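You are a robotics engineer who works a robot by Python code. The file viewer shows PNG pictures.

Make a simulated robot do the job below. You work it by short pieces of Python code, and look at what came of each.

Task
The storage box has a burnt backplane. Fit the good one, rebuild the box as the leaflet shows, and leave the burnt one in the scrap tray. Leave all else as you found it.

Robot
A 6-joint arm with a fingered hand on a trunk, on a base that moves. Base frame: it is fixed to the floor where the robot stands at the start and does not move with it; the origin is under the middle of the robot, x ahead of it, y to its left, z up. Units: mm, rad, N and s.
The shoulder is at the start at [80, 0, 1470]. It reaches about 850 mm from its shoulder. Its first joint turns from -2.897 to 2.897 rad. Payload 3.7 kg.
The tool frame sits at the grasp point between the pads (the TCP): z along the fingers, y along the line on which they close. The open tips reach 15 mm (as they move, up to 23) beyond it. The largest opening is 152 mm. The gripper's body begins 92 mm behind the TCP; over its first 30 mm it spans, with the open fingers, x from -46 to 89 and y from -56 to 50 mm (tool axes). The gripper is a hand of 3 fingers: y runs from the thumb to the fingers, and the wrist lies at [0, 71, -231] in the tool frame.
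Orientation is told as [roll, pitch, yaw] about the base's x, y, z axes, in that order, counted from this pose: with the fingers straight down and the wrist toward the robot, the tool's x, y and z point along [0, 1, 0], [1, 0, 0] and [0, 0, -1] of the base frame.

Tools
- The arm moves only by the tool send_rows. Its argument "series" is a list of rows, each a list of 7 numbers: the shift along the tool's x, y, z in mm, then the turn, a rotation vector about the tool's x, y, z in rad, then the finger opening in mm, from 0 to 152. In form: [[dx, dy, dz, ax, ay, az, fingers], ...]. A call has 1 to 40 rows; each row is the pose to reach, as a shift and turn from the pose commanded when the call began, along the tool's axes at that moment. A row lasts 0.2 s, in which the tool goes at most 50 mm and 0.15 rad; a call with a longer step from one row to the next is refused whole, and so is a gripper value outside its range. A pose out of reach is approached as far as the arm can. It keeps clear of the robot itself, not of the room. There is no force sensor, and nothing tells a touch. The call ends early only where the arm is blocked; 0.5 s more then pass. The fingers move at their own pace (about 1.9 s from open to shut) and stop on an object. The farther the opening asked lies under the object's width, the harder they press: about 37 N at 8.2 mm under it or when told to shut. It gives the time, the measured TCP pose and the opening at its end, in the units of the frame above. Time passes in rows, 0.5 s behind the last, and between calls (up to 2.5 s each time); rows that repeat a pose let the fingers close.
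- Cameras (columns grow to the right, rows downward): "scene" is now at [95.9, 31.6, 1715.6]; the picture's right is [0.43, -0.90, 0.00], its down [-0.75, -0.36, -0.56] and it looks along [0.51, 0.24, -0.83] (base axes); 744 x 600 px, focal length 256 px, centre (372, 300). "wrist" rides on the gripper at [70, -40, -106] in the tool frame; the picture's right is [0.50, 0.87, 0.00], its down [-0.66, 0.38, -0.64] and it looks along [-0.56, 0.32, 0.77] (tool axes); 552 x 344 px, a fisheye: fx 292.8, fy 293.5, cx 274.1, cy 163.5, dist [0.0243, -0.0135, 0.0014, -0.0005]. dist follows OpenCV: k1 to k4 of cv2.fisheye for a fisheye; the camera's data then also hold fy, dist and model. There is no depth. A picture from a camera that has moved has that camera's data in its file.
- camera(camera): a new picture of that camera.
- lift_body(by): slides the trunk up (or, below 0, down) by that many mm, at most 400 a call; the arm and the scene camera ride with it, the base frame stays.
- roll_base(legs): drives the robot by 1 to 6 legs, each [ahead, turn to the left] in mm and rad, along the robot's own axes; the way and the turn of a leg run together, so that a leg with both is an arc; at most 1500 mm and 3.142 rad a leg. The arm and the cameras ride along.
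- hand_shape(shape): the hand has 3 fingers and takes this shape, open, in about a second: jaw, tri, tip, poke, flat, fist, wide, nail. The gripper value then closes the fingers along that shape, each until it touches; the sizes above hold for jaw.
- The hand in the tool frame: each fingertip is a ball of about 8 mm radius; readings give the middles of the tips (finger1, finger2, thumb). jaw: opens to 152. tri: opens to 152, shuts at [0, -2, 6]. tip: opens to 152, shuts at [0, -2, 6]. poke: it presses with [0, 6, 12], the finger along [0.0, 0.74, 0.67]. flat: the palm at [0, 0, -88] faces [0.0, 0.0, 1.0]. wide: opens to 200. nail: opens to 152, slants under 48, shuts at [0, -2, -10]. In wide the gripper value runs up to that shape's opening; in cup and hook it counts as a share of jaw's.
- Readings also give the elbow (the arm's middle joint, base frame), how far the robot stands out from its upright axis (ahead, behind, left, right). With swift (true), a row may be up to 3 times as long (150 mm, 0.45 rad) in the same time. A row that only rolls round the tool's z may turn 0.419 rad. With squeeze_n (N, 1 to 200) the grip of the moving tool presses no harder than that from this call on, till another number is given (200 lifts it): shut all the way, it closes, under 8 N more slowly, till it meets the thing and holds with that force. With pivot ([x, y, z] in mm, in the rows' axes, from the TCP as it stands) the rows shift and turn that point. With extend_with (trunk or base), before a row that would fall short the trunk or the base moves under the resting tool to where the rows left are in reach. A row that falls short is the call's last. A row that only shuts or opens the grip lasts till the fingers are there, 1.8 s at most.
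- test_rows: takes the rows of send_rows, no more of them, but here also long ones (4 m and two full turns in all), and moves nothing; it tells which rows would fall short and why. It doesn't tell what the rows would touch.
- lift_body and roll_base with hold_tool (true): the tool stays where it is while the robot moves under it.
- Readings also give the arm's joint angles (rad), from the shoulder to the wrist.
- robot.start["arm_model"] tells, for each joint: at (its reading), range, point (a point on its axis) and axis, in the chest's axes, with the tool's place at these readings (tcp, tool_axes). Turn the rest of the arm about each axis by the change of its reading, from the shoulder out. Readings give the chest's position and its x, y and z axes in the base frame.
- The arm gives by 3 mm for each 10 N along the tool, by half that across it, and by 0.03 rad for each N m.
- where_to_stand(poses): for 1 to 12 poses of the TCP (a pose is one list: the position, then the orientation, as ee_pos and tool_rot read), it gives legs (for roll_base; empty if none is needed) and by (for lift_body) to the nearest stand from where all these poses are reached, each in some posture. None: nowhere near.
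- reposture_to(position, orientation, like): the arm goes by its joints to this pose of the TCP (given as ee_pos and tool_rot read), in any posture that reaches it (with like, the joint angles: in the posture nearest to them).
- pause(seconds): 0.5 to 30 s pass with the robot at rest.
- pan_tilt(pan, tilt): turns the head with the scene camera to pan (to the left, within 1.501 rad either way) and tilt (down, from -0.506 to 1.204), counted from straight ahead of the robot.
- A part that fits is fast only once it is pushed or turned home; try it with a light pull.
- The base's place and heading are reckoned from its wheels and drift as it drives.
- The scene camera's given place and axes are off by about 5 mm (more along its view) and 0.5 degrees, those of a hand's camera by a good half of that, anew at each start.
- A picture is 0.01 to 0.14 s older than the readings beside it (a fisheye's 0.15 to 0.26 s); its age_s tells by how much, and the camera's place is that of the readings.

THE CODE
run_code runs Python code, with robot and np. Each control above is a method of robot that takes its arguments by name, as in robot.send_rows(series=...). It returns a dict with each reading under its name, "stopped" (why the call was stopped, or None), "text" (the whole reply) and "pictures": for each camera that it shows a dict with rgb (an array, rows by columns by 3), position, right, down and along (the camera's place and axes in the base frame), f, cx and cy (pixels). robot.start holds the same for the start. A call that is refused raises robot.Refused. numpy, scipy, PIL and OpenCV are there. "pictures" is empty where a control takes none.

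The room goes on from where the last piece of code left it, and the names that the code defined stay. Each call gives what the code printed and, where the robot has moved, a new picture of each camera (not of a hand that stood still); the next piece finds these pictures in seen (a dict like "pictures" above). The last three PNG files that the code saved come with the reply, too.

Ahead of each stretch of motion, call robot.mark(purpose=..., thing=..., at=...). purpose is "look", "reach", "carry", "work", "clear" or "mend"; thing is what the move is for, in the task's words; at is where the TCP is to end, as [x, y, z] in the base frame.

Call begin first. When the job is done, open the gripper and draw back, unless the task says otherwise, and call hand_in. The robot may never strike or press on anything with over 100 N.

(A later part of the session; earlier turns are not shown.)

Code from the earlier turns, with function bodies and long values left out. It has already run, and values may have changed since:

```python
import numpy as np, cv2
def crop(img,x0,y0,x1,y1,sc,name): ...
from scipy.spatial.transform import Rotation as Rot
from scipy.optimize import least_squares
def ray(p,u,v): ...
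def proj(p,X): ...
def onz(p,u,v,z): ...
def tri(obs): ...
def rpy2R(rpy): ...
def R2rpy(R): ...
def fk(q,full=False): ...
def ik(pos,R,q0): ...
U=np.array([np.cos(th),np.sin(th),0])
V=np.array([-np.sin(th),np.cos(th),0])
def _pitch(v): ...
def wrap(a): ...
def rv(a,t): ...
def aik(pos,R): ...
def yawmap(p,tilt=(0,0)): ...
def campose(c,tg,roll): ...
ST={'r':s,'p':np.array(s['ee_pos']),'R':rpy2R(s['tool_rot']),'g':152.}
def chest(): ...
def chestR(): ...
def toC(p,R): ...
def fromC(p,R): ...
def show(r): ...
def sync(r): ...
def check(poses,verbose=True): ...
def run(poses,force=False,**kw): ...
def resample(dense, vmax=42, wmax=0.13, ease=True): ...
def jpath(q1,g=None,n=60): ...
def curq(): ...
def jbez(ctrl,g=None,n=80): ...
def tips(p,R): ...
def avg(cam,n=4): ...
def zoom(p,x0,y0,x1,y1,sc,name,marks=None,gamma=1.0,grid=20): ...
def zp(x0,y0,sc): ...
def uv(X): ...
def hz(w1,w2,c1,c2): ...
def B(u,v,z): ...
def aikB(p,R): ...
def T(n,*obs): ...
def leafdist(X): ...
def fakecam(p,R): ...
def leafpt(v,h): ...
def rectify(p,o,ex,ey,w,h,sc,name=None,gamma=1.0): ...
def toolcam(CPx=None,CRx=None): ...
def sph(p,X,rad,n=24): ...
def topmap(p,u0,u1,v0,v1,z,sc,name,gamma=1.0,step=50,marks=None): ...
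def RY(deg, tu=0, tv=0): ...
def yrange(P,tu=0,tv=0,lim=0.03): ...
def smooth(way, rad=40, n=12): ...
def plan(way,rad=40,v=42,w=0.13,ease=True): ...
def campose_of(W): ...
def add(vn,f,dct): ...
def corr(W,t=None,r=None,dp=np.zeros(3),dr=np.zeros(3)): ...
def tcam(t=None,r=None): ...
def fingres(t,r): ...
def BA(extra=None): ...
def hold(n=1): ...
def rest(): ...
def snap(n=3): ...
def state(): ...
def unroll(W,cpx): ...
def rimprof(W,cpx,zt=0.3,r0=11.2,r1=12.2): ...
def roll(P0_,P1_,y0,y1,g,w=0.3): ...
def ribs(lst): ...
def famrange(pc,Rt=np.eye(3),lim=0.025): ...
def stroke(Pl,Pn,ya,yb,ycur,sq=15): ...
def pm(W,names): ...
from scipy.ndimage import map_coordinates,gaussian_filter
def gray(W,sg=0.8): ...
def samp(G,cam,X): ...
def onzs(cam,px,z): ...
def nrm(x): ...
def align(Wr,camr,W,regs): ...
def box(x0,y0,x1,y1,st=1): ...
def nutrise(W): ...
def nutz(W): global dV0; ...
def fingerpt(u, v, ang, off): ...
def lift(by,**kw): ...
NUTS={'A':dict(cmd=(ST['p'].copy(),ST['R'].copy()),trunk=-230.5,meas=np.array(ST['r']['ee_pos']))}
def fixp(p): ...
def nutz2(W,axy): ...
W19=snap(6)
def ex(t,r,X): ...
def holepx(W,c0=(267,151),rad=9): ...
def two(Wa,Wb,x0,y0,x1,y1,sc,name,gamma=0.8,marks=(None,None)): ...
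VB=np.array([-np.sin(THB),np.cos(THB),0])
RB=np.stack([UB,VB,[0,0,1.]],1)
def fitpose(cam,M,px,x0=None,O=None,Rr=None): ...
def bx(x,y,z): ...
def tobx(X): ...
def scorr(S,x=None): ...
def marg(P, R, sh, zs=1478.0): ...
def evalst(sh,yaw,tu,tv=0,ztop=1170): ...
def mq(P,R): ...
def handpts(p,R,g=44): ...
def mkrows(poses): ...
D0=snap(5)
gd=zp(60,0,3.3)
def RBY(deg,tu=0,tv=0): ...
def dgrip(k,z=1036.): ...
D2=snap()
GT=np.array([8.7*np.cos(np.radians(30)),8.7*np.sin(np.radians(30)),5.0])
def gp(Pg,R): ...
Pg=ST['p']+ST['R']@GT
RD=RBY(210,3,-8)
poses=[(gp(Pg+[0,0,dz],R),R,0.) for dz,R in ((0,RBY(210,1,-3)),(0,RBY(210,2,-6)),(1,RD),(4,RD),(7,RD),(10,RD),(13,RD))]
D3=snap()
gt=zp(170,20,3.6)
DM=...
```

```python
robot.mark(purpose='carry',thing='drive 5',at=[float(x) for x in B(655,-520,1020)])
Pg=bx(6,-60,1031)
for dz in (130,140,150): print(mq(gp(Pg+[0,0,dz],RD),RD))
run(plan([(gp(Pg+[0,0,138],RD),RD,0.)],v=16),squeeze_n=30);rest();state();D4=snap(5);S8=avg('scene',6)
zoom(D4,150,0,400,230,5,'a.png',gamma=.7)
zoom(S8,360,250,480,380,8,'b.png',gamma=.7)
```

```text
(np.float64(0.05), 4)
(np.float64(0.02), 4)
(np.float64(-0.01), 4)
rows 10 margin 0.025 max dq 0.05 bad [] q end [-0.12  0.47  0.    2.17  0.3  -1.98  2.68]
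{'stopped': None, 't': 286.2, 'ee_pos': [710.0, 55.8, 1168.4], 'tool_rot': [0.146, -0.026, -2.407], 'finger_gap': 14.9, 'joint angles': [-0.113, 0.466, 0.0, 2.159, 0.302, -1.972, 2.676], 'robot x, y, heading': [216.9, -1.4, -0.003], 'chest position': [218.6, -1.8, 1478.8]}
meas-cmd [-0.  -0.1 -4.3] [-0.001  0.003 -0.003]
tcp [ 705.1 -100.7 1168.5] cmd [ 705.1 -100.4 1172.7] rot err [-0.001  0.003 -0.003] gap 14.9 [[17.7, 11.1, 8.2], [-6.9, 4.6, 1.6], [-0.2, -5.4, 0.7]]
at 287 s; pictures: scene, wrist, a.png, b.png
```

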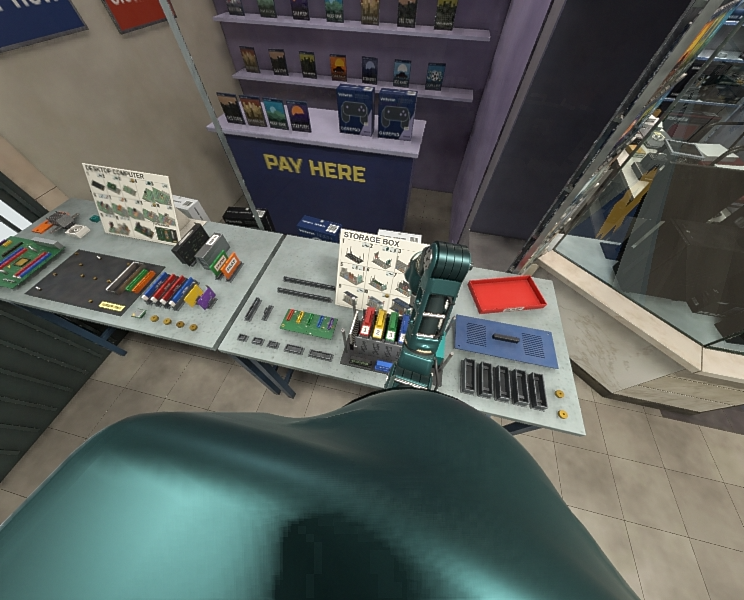

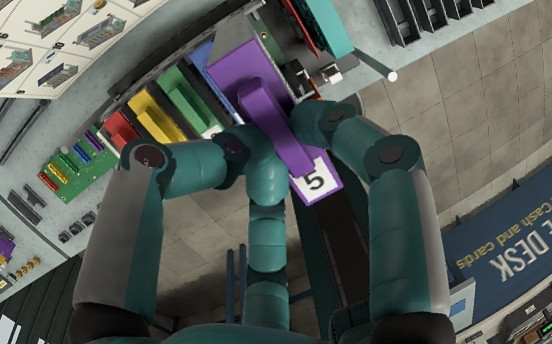

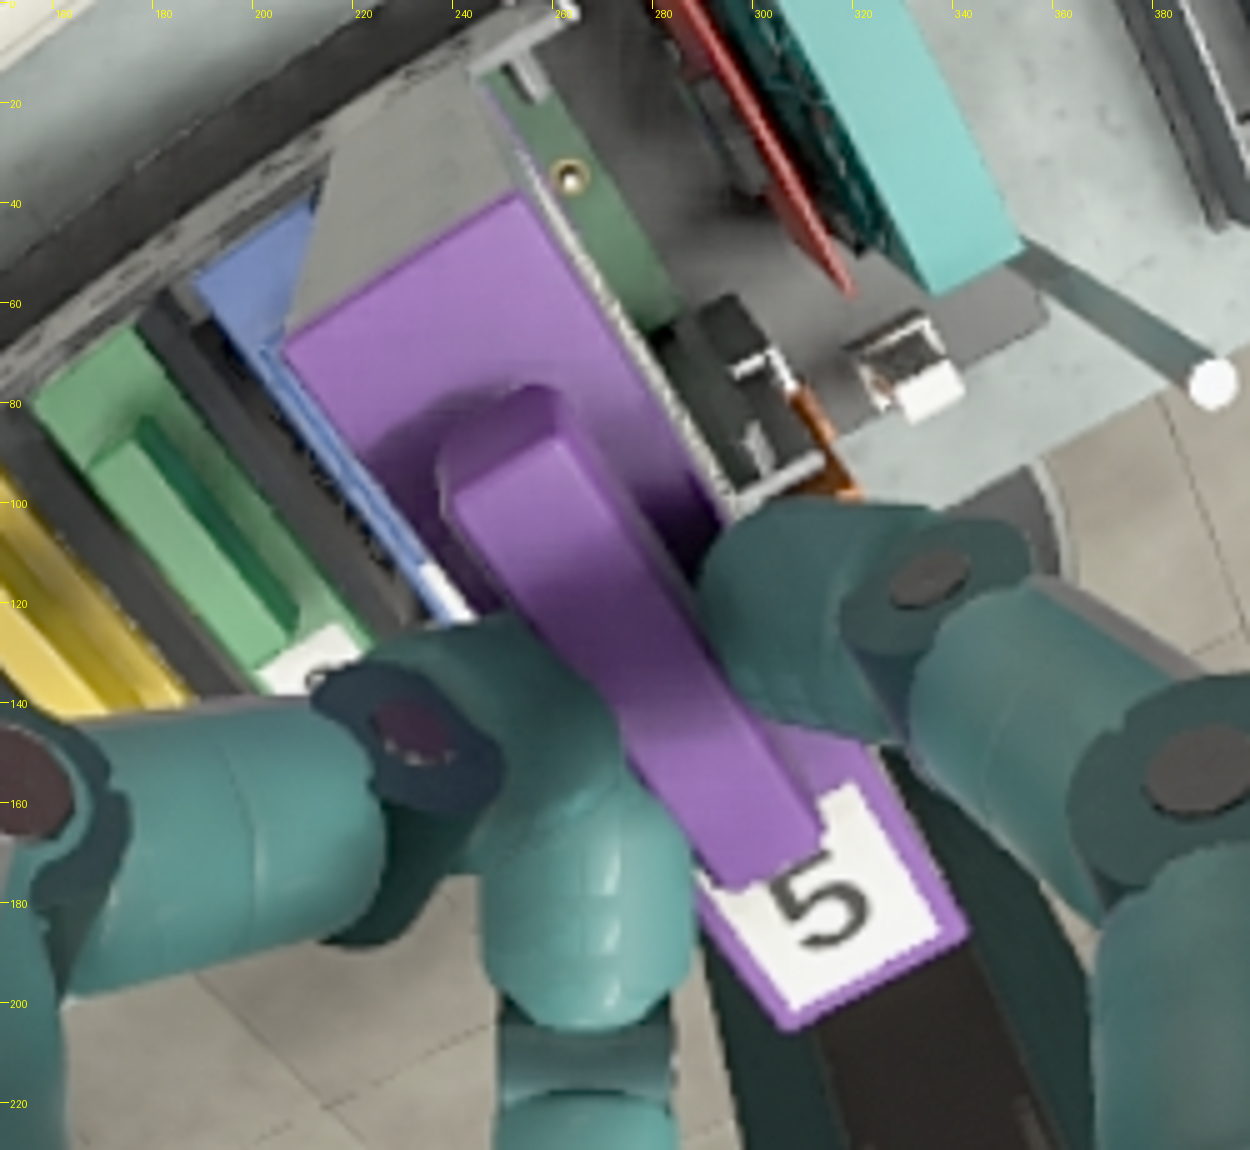

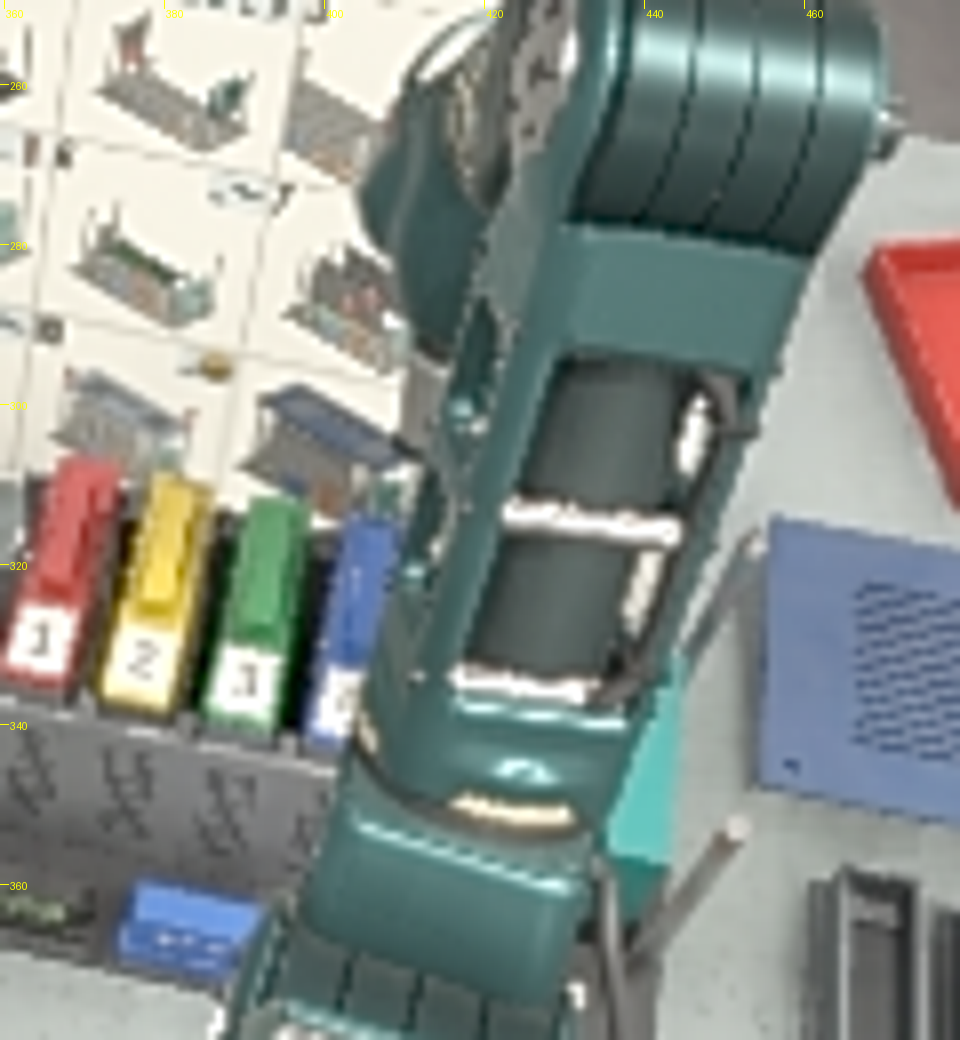

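```python
g4=zp(150,0,5);C=corr(D4)
zoom(D4,190,0,290,80,13,'a.png',gamma=.8,grid=10)
px=np.array([g4(*v) for v in [(283,352),(520,190),(971,931),(790,1033),(452,497),(560,436),(822,830),(728,888),(337,135),(466,60)]])
def fdr(x):
    hw,hl=x[7],x[8]
    M=np.array([[hl,hw,0],[hl,-hw,0],[-hl,-hw,0],[-hl,hw,0],[35,5.6,16],[35,-5.6,16],[-15,-5.6,16],[-15,5.6,16],[hl,hw,-x[6]],[hl,-hw,-x[6]]])
    return np.r_[(proj(C,bx(0,-60,1020)+(x[:3]+M@Rot.from_rotvec(x[3:6]/100).as_matrix().T)@RB.T)-px).ravel(),(hl-50)*2]
so=least_squares(fdr,[0,0,135,0,0,0,140,12.5,50]);print(so.x,np.degrees(so.x[3:6]/100),so.fun.round(1))
print([tobx(onz(C,*g4(*v),1000)) for v in ((510,65),(545,95),(563,20),(825,455),(765,470))])
print([tobx(onz(C,*g4(*v),z)) for z in (875,880) for v in ((568,177),(683,305))])
```

```text
[  0.098  -1.068 130.664   3.44   -3.254   0.712 148.485  12.996  50.743] [ 1.971 -1.864  0.408] [-0.6 -0.4  0.4  0.2 -0.3 -0.8 -0.9 -1.2 -0.7  0.9  0.4 -1.2  0.9  1.2  0.3  0.5  1.2  0.5 -0.8  0.1  1.5]
[array([  50.1,  -75.5, 1000. ]), array([  41.7,  -78. , 1000. ]), array([  52.3,  -88.2, 1000. ]), array([ -50.8,  -89.4, 1000. ]), array([ -47.2,  -77. , 1000. ])]
[array([  6.1, -69.8, 875. ]), array([-42.4, -78.6, 875. ]), array([  6.8, -70. , 880. ]), array([-41. , -78.7, 880. ])]
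at 287 s; pictures: a.png
```

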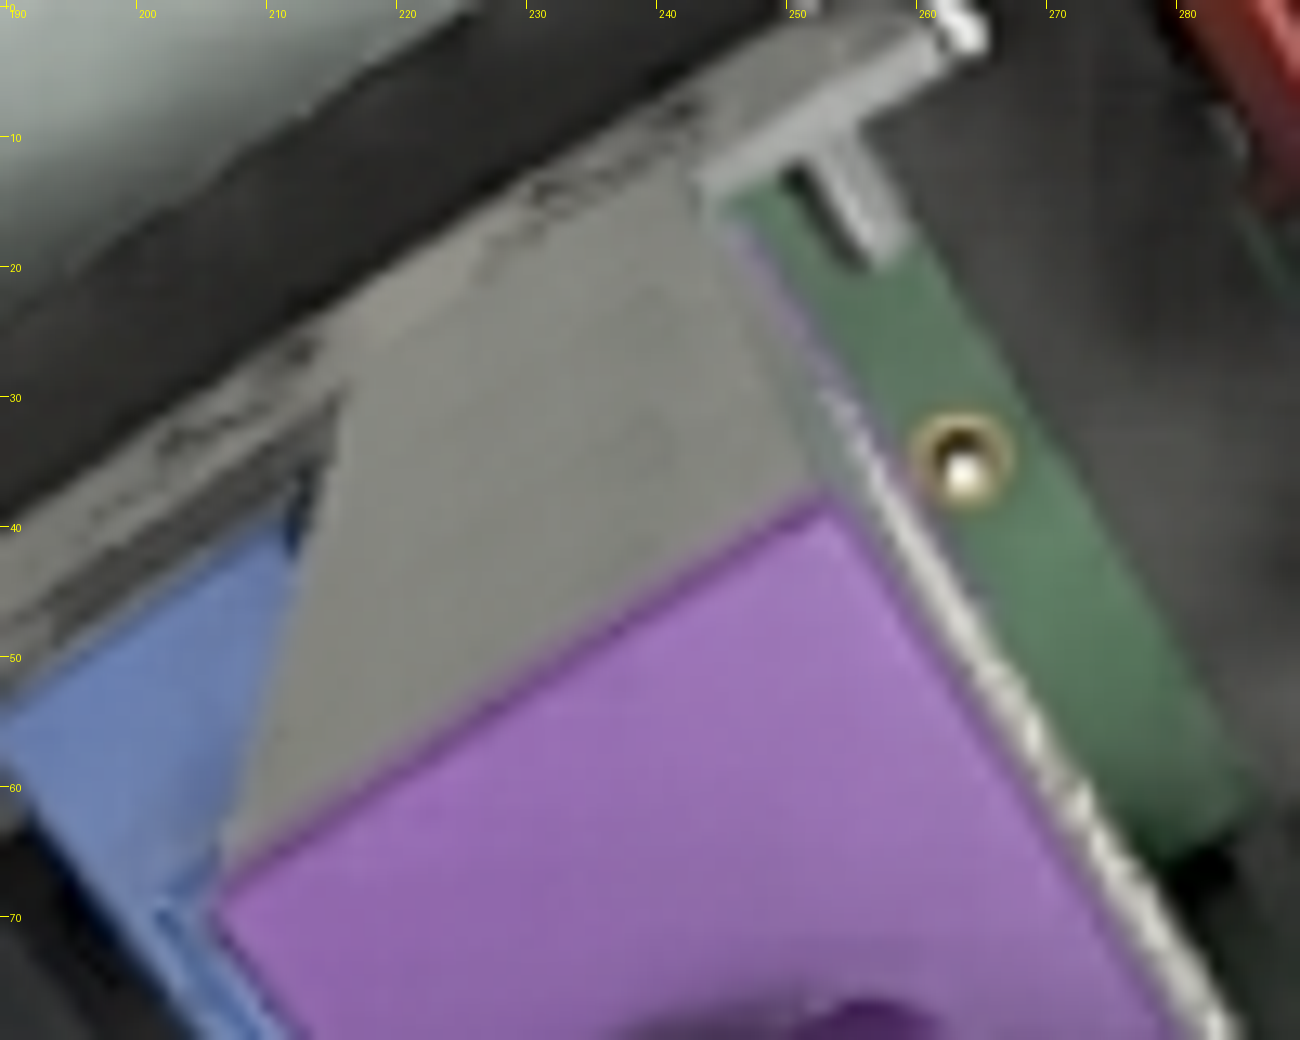

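```python
for n,obs in (('ring',((D4,263.5,35.2),(D3,*gt(1122-756,118)),(D2,*gt(428,68)),(D0,*gd(751,103)))),('rib tip',((D4,258,19.2),(D3,*gt(1103-756,58)),(D2,*gt(383,62)),(D0,*gd(712,80)))),('wall end',((D4,262,3),(D3,262,5)))):
    X,e=tri([(corr(W),u,v) for W,u,v in obs]);print(n,tobx(X),e)
zoom(D3,215,0,315,70,12,'a.png',gamma=.8,grid=10)
zoom(W19,50,30,200,170,8,'b.png',gamma=.8,grid=10)
```

```text
ring [  5.1 -70.4 872. ] [0.3, 1.0, 0.2, 0.4]
rib tip [ 42.4 -77.2 996.8] [1.4, 2.7, 1.5, 0.7]
wall end [  13.  -101.   351.7] [1.0, 1.2]
at 287 s; pictures: a.png, b.png
```

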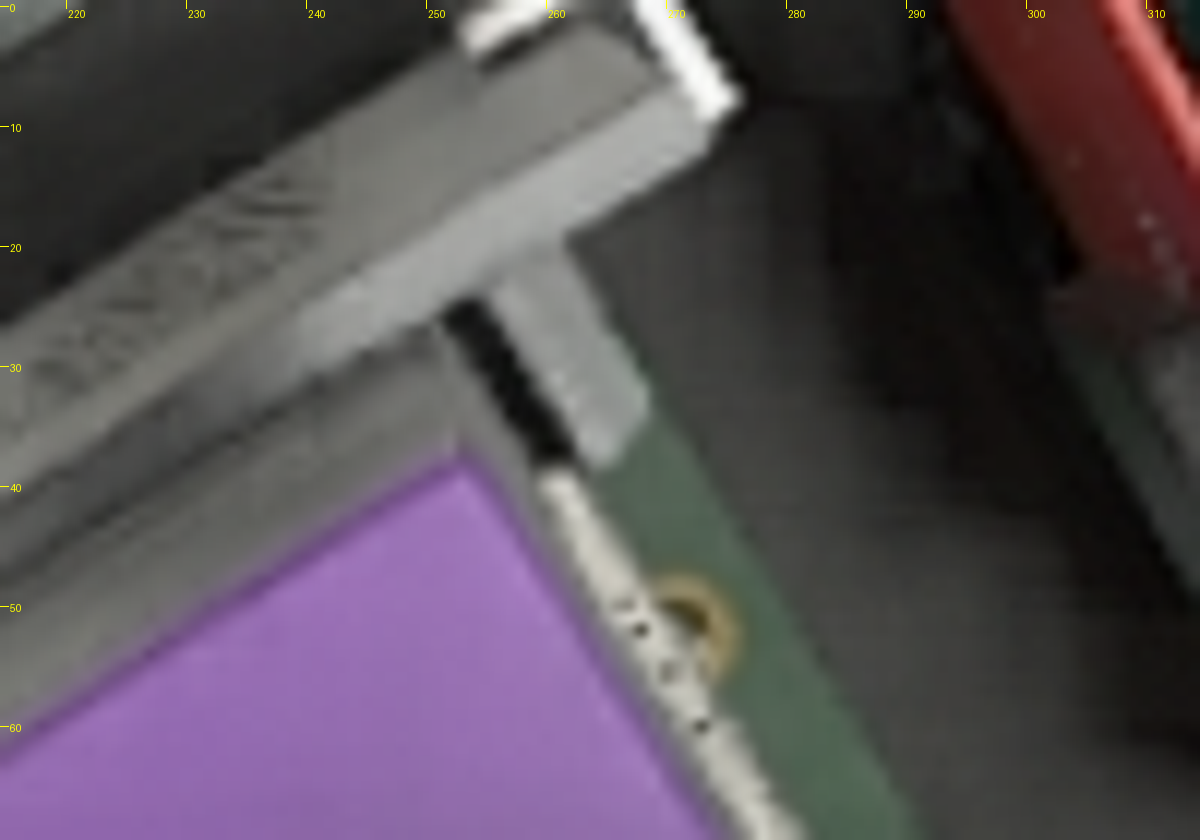

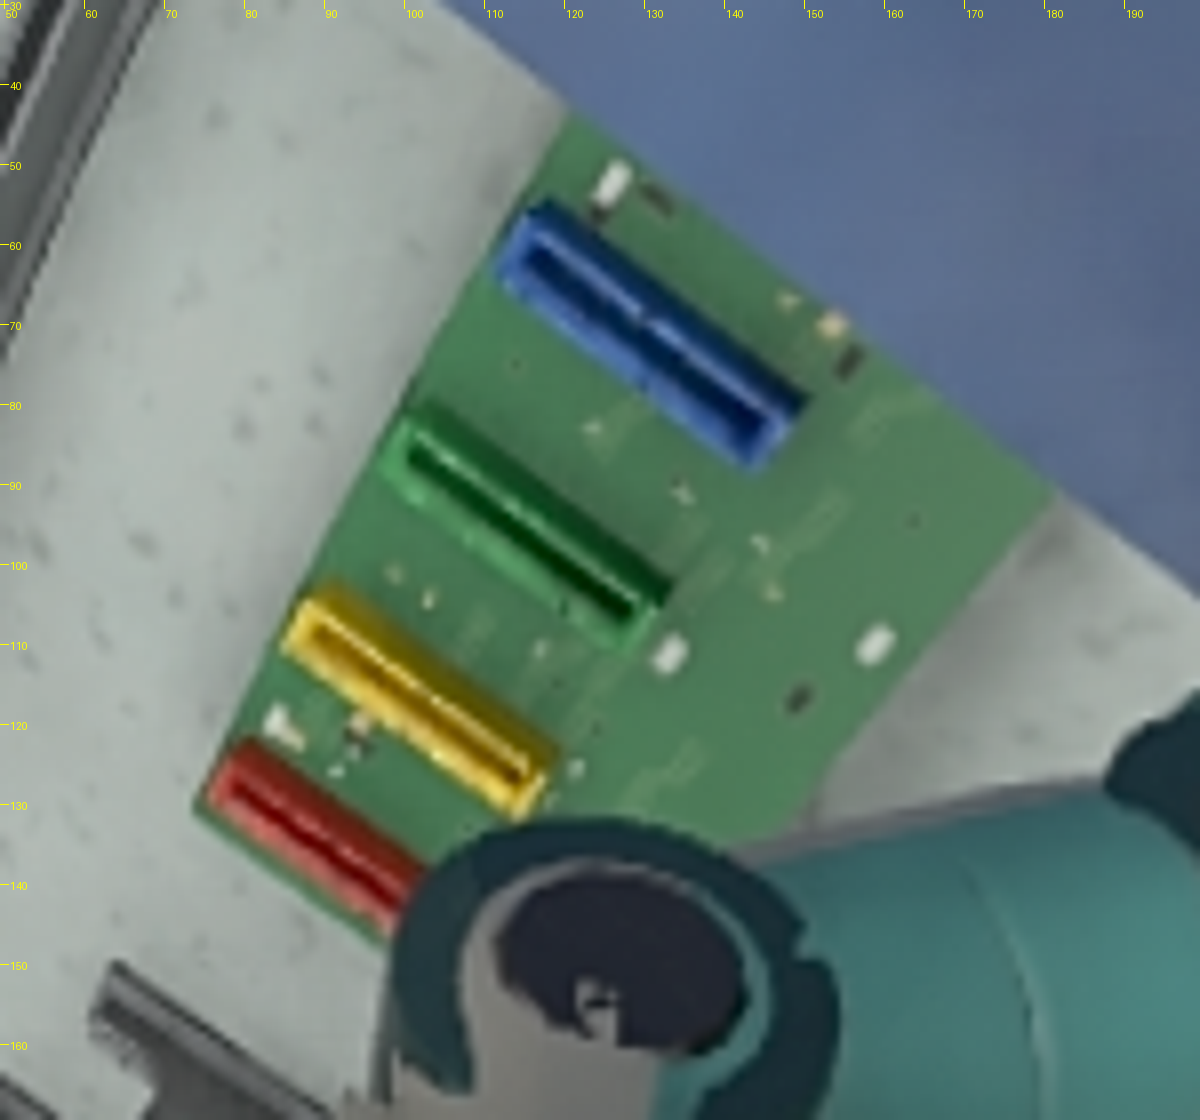

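```python
RH=RBY(210,1,-10)
HY={k:-308-55*(k-1) for k in range(1,6)}
def hgrip(k,z): return B(649+6,HY[k],z)
for z in (1075,1050,1020): print(z,[mq(gp(hgrip(k,z),RH),RH) for k in (1,3,4,5)])
def gway(lst): return [(gp(P,R),R,g) for P,R,g in lst]
way=gway([(bx(28,-88,1187),RBY(205,3,-8),0.),(bx(85,-135,1232),RBY(198,3,-7),0.),(bx(85,-195,1232),RBY(196,3,-7),0.),(bx(10,-340,1150),RBY(204,2,-9),0.),(hgrip(5,1085),RH,0.)])
poses=plan(way,rad=[20,30,30,100],v=30);check(poses)
def drivepts(p,R):
    Rrel=RD.T@RB  # box axes in the tool frame when upright
    P=p+R@GT;return np.array([P+R@Rrel@np.array([x-6,y,z]) for x in (-51,51) for y in (-13,13) for z in (-158,)])
for p,R,g in poses:
    Dp=np.array([tobx(x) for x in drivepts(p,R)]);print(tobx(p+R@GT),'x',Dp[:,0].min(),Dp[:,0].max(),'y',Dp[:,1].min(),Dp[:,1].max(),'z',Dp[:,2].min(),mq(p,R)[0])
```

```text
1075 [(np.float64(0.19), 4), (np.float64(0.23), 4), (np.float64(0.29), 4), (np.float64(0.38), 4)]
1050 [(np.float64(0.26), 4), (np.float64(0.3), 4), (np.float64(0.35), 4), (np.float64(0.45), 4)]
1020 [(np.float64(0.36), 4), (np.float64(0.38), 4), (np.float64(0.43), 4), (np.float64(0.54), 4)]
rows 20 margin 0.027 max dq 0.12 bad [] q end [ 0.76  0.83  0.    1.04  0.62 -1.65  1.71]
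[  11.5  -67.  1173.5] x -45.3 57.3 y -80.8 -52.6 z 1015.3 0.03
[  23.5  -81.8 1183.3] x -32.7 70.8 y -97.2 -64.5 z 1024.7 0.03
[  41.3  -99.  1197.5] x -14.2 90.0 y -115.6 -78.1 z 1038.5 0.05
[  60.1 -114.5 1212.4] x 5.3 110.0 y -131.7 -90.3 z 1053.1 0.07
[  77.2 -132.7 1225.9] x 23.2 128.3 y -150.5 -105.5 z 1066.3 0.09
[  84.8 -159.4 1231.9] x 31.4 136.6 y -177.9 -130.2 z 1072.1 0.11
[  83.  -188.  1229.8] x 29.8 135.0 y -207.1 -158.3 z 1070.0 0.13
[  74.9 -214.2 1221. ] x 21.2 126.4 y -233.4 -185.5 z 1061.4 0.14
[  63.2 -237.1 1208.2] x 8.5 113.6 y -256.5 -210.5 z 1048.8 0.15
[  51.4 -260.  1195.2] x -4.3 100.7 y -279.4 -235.5 z 1036.2 0.16
[  39.6 -283.  1182.4] x -16.9 88.0 y -302.4 -260.6 z 1023.7 0.17
[  28.3 -306.2 1169.7] x -29.0 75.6 y -325.7 -285.9 z 1011.3 0.18
[  17.3 -329.8 1157.2] x -40.8 63.6 y -349.2 -311.4 z 999.1 0.19
[   6.8 -353.6 1144.9] x -52.1 51.9 y -373.0 -337.2 z 986.6 0.21
[  -3.4 -377.8 1132.9] x -63.1 40.6 y -397.0 -363.1 z 974.2 0.22
[ -13.3 -402.1 1121. ] x -73.7 29.7 y -421.3 -389.2 z 962.1 0.25
[ -22.8 -426.7 1109.3] x -83.9 19.1 y -445.7 -415.5 z 950.1 0.27
[ -32.1 -451.4 1097.7] x -93.9 8.6 y -470.3 -441.9 z 938.2 0.31
[ -39.1 -469.9 1089.1] x -101.4 0.8 y -488.7 -461.6 z 929.3 0.34
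[ -42.4 -478.6 1085. ] x -104.9 -2.9 y -497.3 -470.9 z 925.2 0.36
at 287 s; pictures: none, as the robot has not moved
```

```python
run(poses,squeeze_n=30);rest();state();D5=snap(5);S9=avg('scene',6)
zoom(D5,170,0,400,220,5,'a.png',gamma=.6)
```

```text
rows 20 margin 0.027 max dq 0.12 bad [] q end [ 0.76  0.83  0.    1.04  0.62 -1.65  1.71]
{'stopped': None, 't': 291.2, 'ee_pos': [752.0, -363.5, 1085.7], 'tool_rot': [0.159, -0.067, -2.408], 'finger_gap': 15.0, 'joint angles': [0.759, 0.836, 0.0, 1.03, 0.621, -1.644, 1.702], 'robot x, y, heading': [216.9, -1.4, -0.003], 'chest position': [218.3, -2.7, 1478.4]}
meas-cmd [-0.3 -0.4 -2.7] [ 0.004 -0.002  0.   ]
tcp [ 654.4 -519.2 1085.6] cmd [ 655.  -518.6 1088.4] rot err [ 0.004 -0.002 -0.002] gap 15.0 [[17.4, 9.6, 7.8], [-6.9, 4.6, 1.6], [-0.2, -5.4, 0.7]]
at 292 s; pictures: scene, wrist, a.png
```

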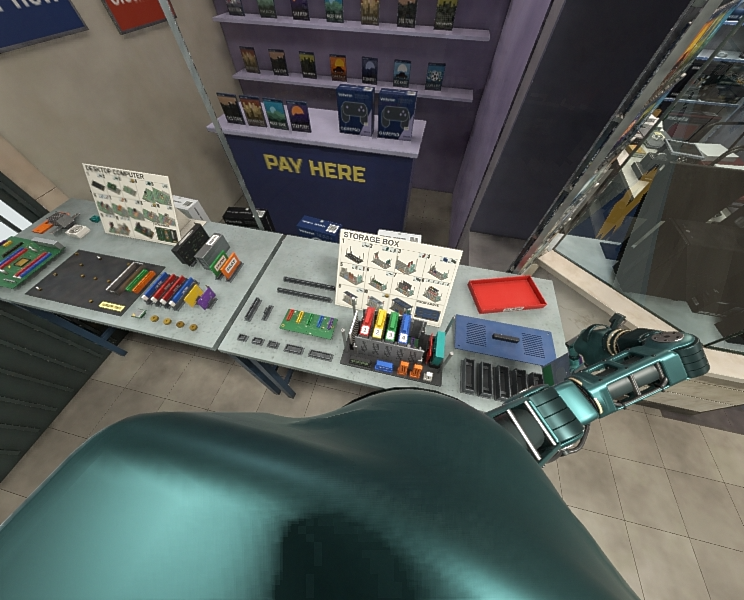

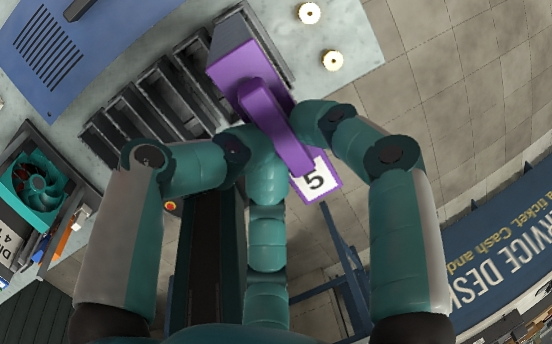

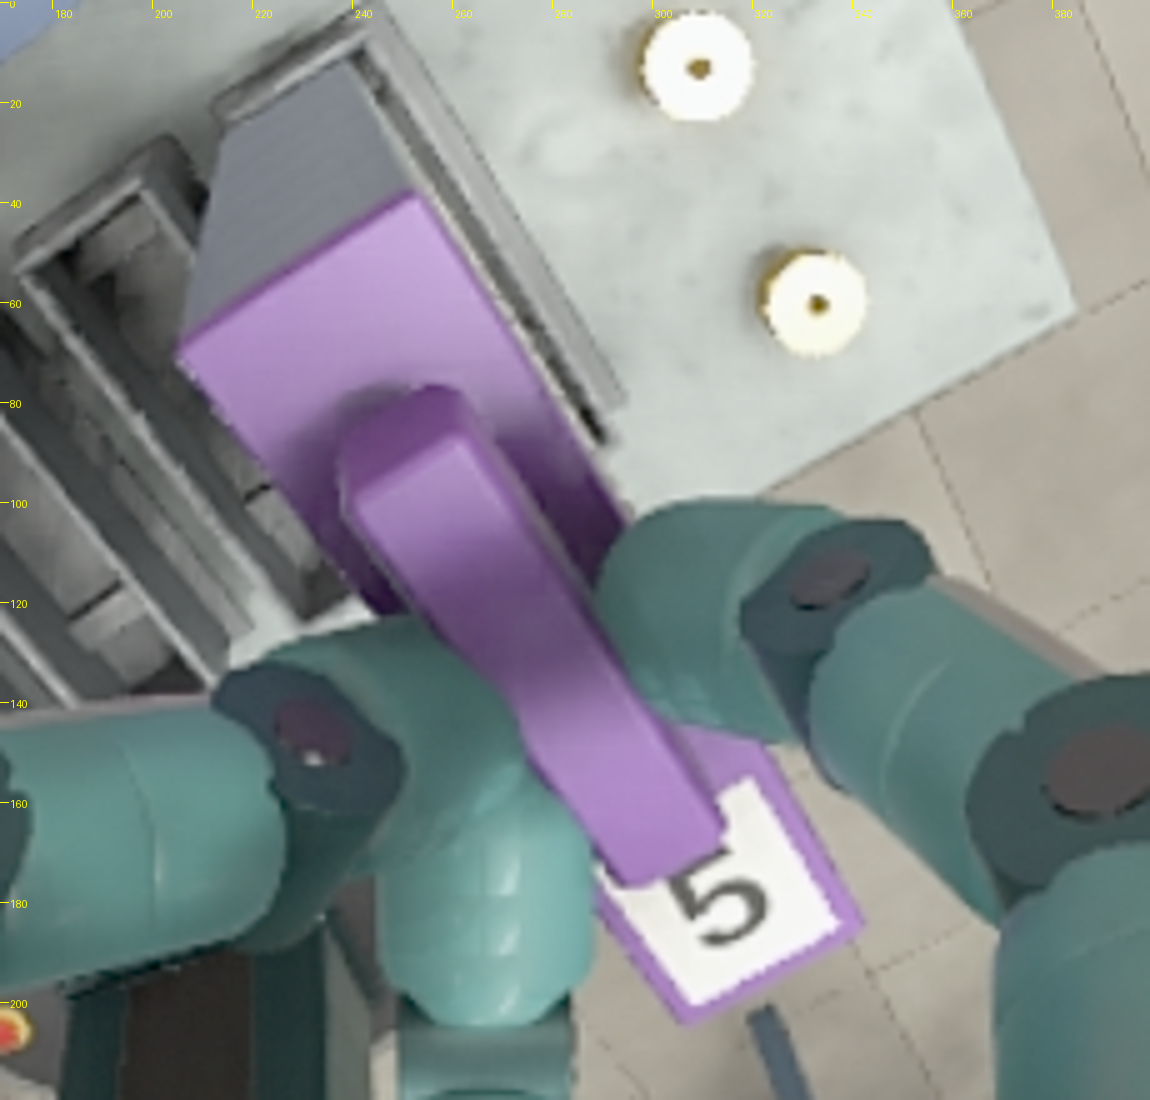

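```python
zoom(D5,165,0,305,100,11,'a.png',gamma=.6,grid=10)
zoom(D5,265,135,355,215,9,'b.png',gamma=.6,grid=10)
```

```text
at 292 s; pictures: a.png, b.png
```

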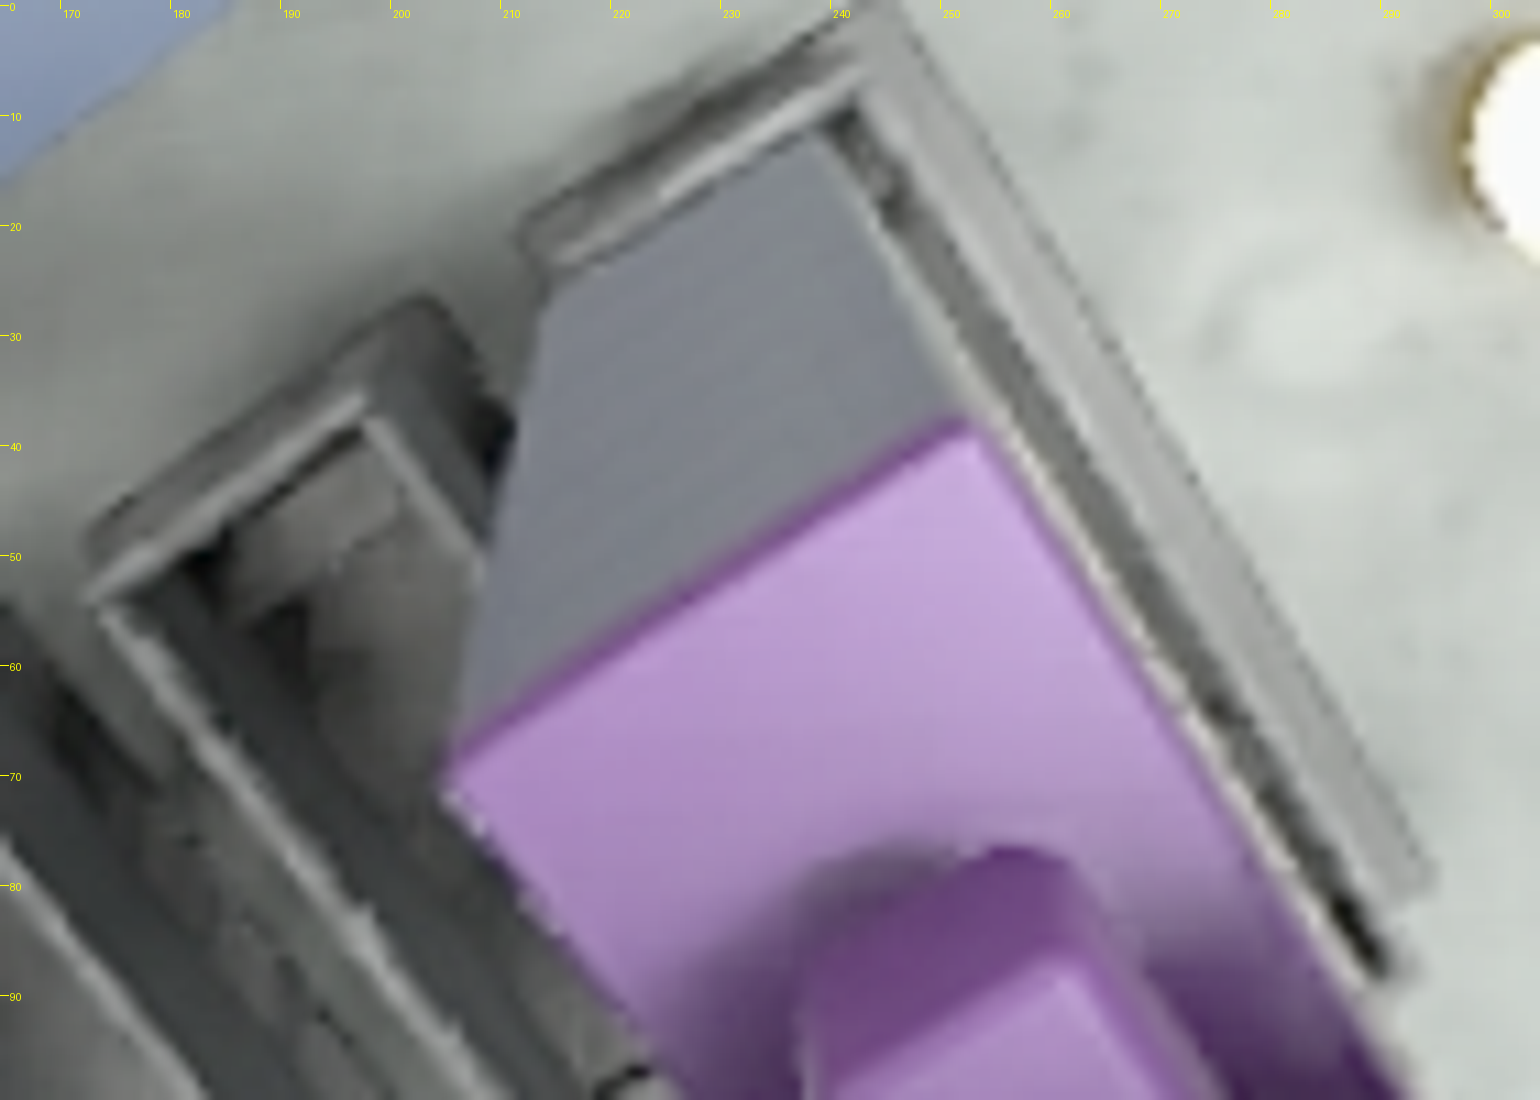

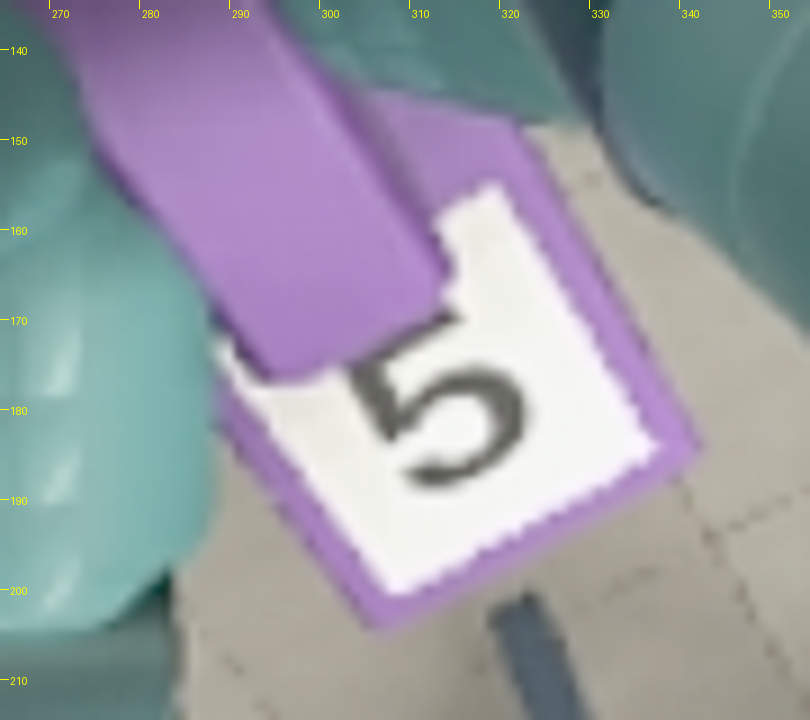

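```python
ga=zp(165,0,11);gb=zp(265,135,9);C=corr(D5)
px5=np.array([ga(440,792),ga(975,432),gb(706,452),gb(377,636),ga(543,305),ga(812,130)])
RT=np.stack([U,V,[0,0,1.]],1)
def dmodel(H=141,hw=13,hl=50.8): return np.array([[hl,hw,0],[hl,-hw,0],[-hl,-hw,0],[-hl,hw,0],[hl,hw,-H],[hl,-hw,-H]])
for free in (True,False):
    def fdr(x):
        M=dmodel(x[6],x[7],x[8]);w=1e-3 if free else 100
        return np.r_[(proj(C,B(649,-528,1070)+(x[:3]+M@Rot.from_rotvec(x[3:6]/100).as_matrix().T)@RT.T)-px5).ravel(),(x[8]-50.8)*100,(x[6]-141)*w,(x[7]-13)*w]
    so=least_squares(fdr,[0,0,0,0,0,0,141,13,50.8]);x=so.x;Rr=Rot.from_rotvec(x[3:6]/100)
    print(x.round(1),np.degrees(x[3:6]/100).round(2),so.fun[:12].round(1),'bottom centre',(x[:3]+Rr.apply([0,0,-x[6]])+[649,-528,1070]).round(1))
for z in (891,):print([uv(onz(C,*ga(*v),z)) for v in ((855,100),(1392,975),(358,428),(120,600),(85,597),(365,392))])
print([uv(onz(C,*g5n,874)) for g5n in (zp(170,0,5)(699,68),zp(170,0,5)(818,304))],uv(NUTS['A']['meas']),uv(NUTS['B']['meas']))
```

```text
[ -1.4  -0.2  -2.4   1.6  -2.2   0.  143.   13.   50.8] [ 0.93 -1.28  0.01] [-0.1 -0.1  0.1  0.1 -0.  -0.   0.  -0.   0.1  0.1 -0.1 -0.1] bottom centre [ 650.8 -525.9  924.7]
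[ -1.4  -0.2  -2.3   1.6  -2.4  -0.  141.   13.   50.8] [ 0.89 -1.35 -0.  ] [-0.1 -0.1  0.1  0.1 -0.   0.   0.  -0.  -0.   0.1  0.  -0.1] bottom centre [ 650.9 -526.1  926.7]
[array([ 699.1, -542.8,  891. ]), array([ 596.4, -541.1,  891. ]), array([ 699.5, -487.9,  891. ]), array([ 699.7, -459.7,  891. ]), array([ 702. , -457.2,  891. ]), array([ 701.9, -490.5,  891. ])]
[array([ 655.9, -602. ,  874. ]), array([ 593.1, -600.5,  874. ])] [ 657.2 -599.8  874. ] [ 591.9 -598.6  874.5]
at 292 s; pictures: none, as the robot has not moved
```

```python
def edgefit(W,cam,O,Rr,edges,x0=None,mask=None,rng=(4,2.5,1.5),prior=None,draw=None,verbose=False):
    # edges: list of (A,B,n) model segments; returns pose (O',R') refined on colour edges
    img=gaussian_filter(W['rgb'].astype(float),(0.6,0.6,0));img=255*(img/255)**0.7
    P=np.vstack([np.linspace(A,B_,n) for A,B_,n in edges]);Tn=np.vstack([np.tile((np.array(B_,float)-A)/np.linalg.norm(np.array(B_,float)-A),(n,1)) for A,B_,n in edges])
    x=np.zeros(6)
    def wp(x,M): return O+(x[:3]+M@Rot.from_rotvec(x[3:]/100).as_matrix().T)@Rr.T
    for R_ in rng:
        m=proj(cam,wp(x,P));t=proj(cam,wp(x,P+Tn*0.5))-m;t/=np.linalg.norm(t,axis=1)[:,None];nn=np.stack([-t[:,1],t[:,0]],1)
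        ok=(m[:,0]>3)&(m[:,0]<548)&(m[:,1]>2)&(m[:,1]<341)
        if mask is not None: ok&=~mask[np.clip(m[:,1].round().astype(int),0,343),np.clip(m[:,0].round().astype(int),0,551)]
        ss=np.arange(-R_-1,R_+1.01,0.25);prof=0
        for dt in (-1,0,1):
            Q=m[:,None]+nn[:,None]*ss[None,:,None]+t[:,None]*dt
            prof=prof+np.stack([map_coordinates(img[...,c_],[Q[...,1],Q[...,0]],order=1,mode='nearest') for c_ in range(3)],-1)/3
        gr=np.linalg.norm(prof[:,6:]-prof[:,:-6],axis=-1);sm=ss[3:-3];gw=gr*np.exp(-0.5*(sm/(R_*1.0))**2)
        i=gw.argmax(1);st=gr[np.arange(len(i)),i];ok&=st>4
        off=np.array([(sm*w_).sum()/w_.sum() for w_ in [np.where(np.abs(np.arange(len(sm))-k)<=4,np.maximum(g_-0.6*g_[k],0)+1e-9,0) for g_,k in zip(gr,i)]])
        tg=m+nn*off[:,None];w=np.minimum(st/15,1)*ok
        pr=np.full(6,0.02) if prior is None else np.array(prior)
        so=least_squares(lambda y:np.r_[((proj(cam,wp(y,P))-tg)*nn).sum(1)*w,y*pr],x,loss='cauchy',f_scale=0.4);x=so.x
    res=so.fun[:len(P)][ok]
    if draw: zoom(W,*draw,marks=proj(cam,wp(x,P))[ok],gamma=.65,grid=10)
    if verbose: print('  edgefit n',ok.sum(),'med res',np.median(np.abs(res)).round(2),'x',x.round(1))
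    return O+Rr@x[:3],Rr@Rot.from_rotvec(x[3:]/100).as_matrix()
HL,HW,HH=50.8,13,142
DE=[([HL,HW-1.5,0],[HL,-HW+1.5,0],14),([HL-2,HW,0],[22,HW,0],10),([HL-2,-HW,0],[22,-HW,0],10),([-HL,HW-1.5,0],[-HL,-HW+1.5,0],14),([-HL+2,HW,0],[-32,HW,0],8),([-HL+2,-HW,0],[-28,-HW,0],8),
    ([HL,HW,-8],[HL,HW,-HH+4],18),([HL,-HW,-8],[HL,-HW,-HH+4],12),([HL,HW-2,-HH],[HL,-HW+2,-HH],12)]
Od=B(649,-528,1070)+RT@x[:3];Rd=RT@Rr.as_matrix()
O2,R2=edgefit(D5,C,Od,Rd,DE,verbose=True,draw=(190,0,360,215,5,'a.png'))
def dreport(O,R,frame=RB): return 'top',uv(O),'bottom',uv(O+R@[0,0,-HH]),'rot',np.degrees(Rot.from_matrix(frame.T@R).as_rotvec()).round(2)
print(dreport(Od,Rd),dreport(O2,R2))
pc,Rc=campose_of(D5);INH=(Rc.T@(O2-pc),Rc.T@R2)   # drive in the hand
RH=RBY(210,-0.4,-11)
run(plan([(gp(hgrip(5,1057)+B(0.9,0,0),RH),RH,0.)],v=12),squeeze_n=30);rest();state();D6=snap(5)
pc,Rc=campose_of(D6);O2,R2=edgefit(D6,corr(D6),pc+Rc@INH[0],Rc@INH[1],DE,verbose=True);print(dreport(O2,R2))
zoom(D6,165,0,305,100,11,'b.png',gamma=.6,grid=10)
```

```text
edgefit n 106 med res 0.19 x [-0.  -0.2 -2.  -1.  -0.7  0.8]
('top', array([ 647.6, -528.2, 1067.7]), 'bottom', array([ 651. , -526. ,  925.7]), 'rot', array([ 0.9 , -1.35,  0.26])) ('top', array([ 647.6, -528.4, 1065.7]), 'bottom', array([ 651.9, -527.6,  923.8]), 'rot', array([ 0.32, -1.73,  0.73]))
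rows 5 margin 0.363 max dq 0.02 bad [] q end [ 0.74  0.82  0.    0.97  0.58 -1.57  1.67]
{'stopped': None, 't': 293.7, 'ee_pos': [753.7, -361.5, 1057.8], 'tool_rot': [0.162, -0.095, -2.41], 'finger_gap': 14.9, 'joint angles': [0.742, 0.822, 0.0, 0.958, 0.586, -1.566, 1.66], 'robot x, y, heading': [216.9, -1.4, -0.003], 'chest position': [218.3, -2.4, 1478.4]}
meas-cmd [ 0.4  1.4 -2.4] [ 0.005 -0.003  0.001]
tcp [ 656.6 -517.3 1057.4] cmd [ 656.  -518.5 1060.2] rot err [ 0.005 -0.003  0.001] gap 14.9 [[17.4, 9.6, 7.8], [-6.9, 4.6, 1.6], [-0.2, -5.4, 0.7]]
  edgefit n 106 med res 0.22 x [ 0.6 -0.4  1.1 -1.3 -2.6 -0.6]
('top', array([ 648.7, -526.8, 1040.1]), 'bottom', array([ 653.1, -530.6,  898.2]), 'rot', array([-1.54, -1.78,  0.48]))
at 294 s; pictures: scene, wrist, a.png, b.png
```

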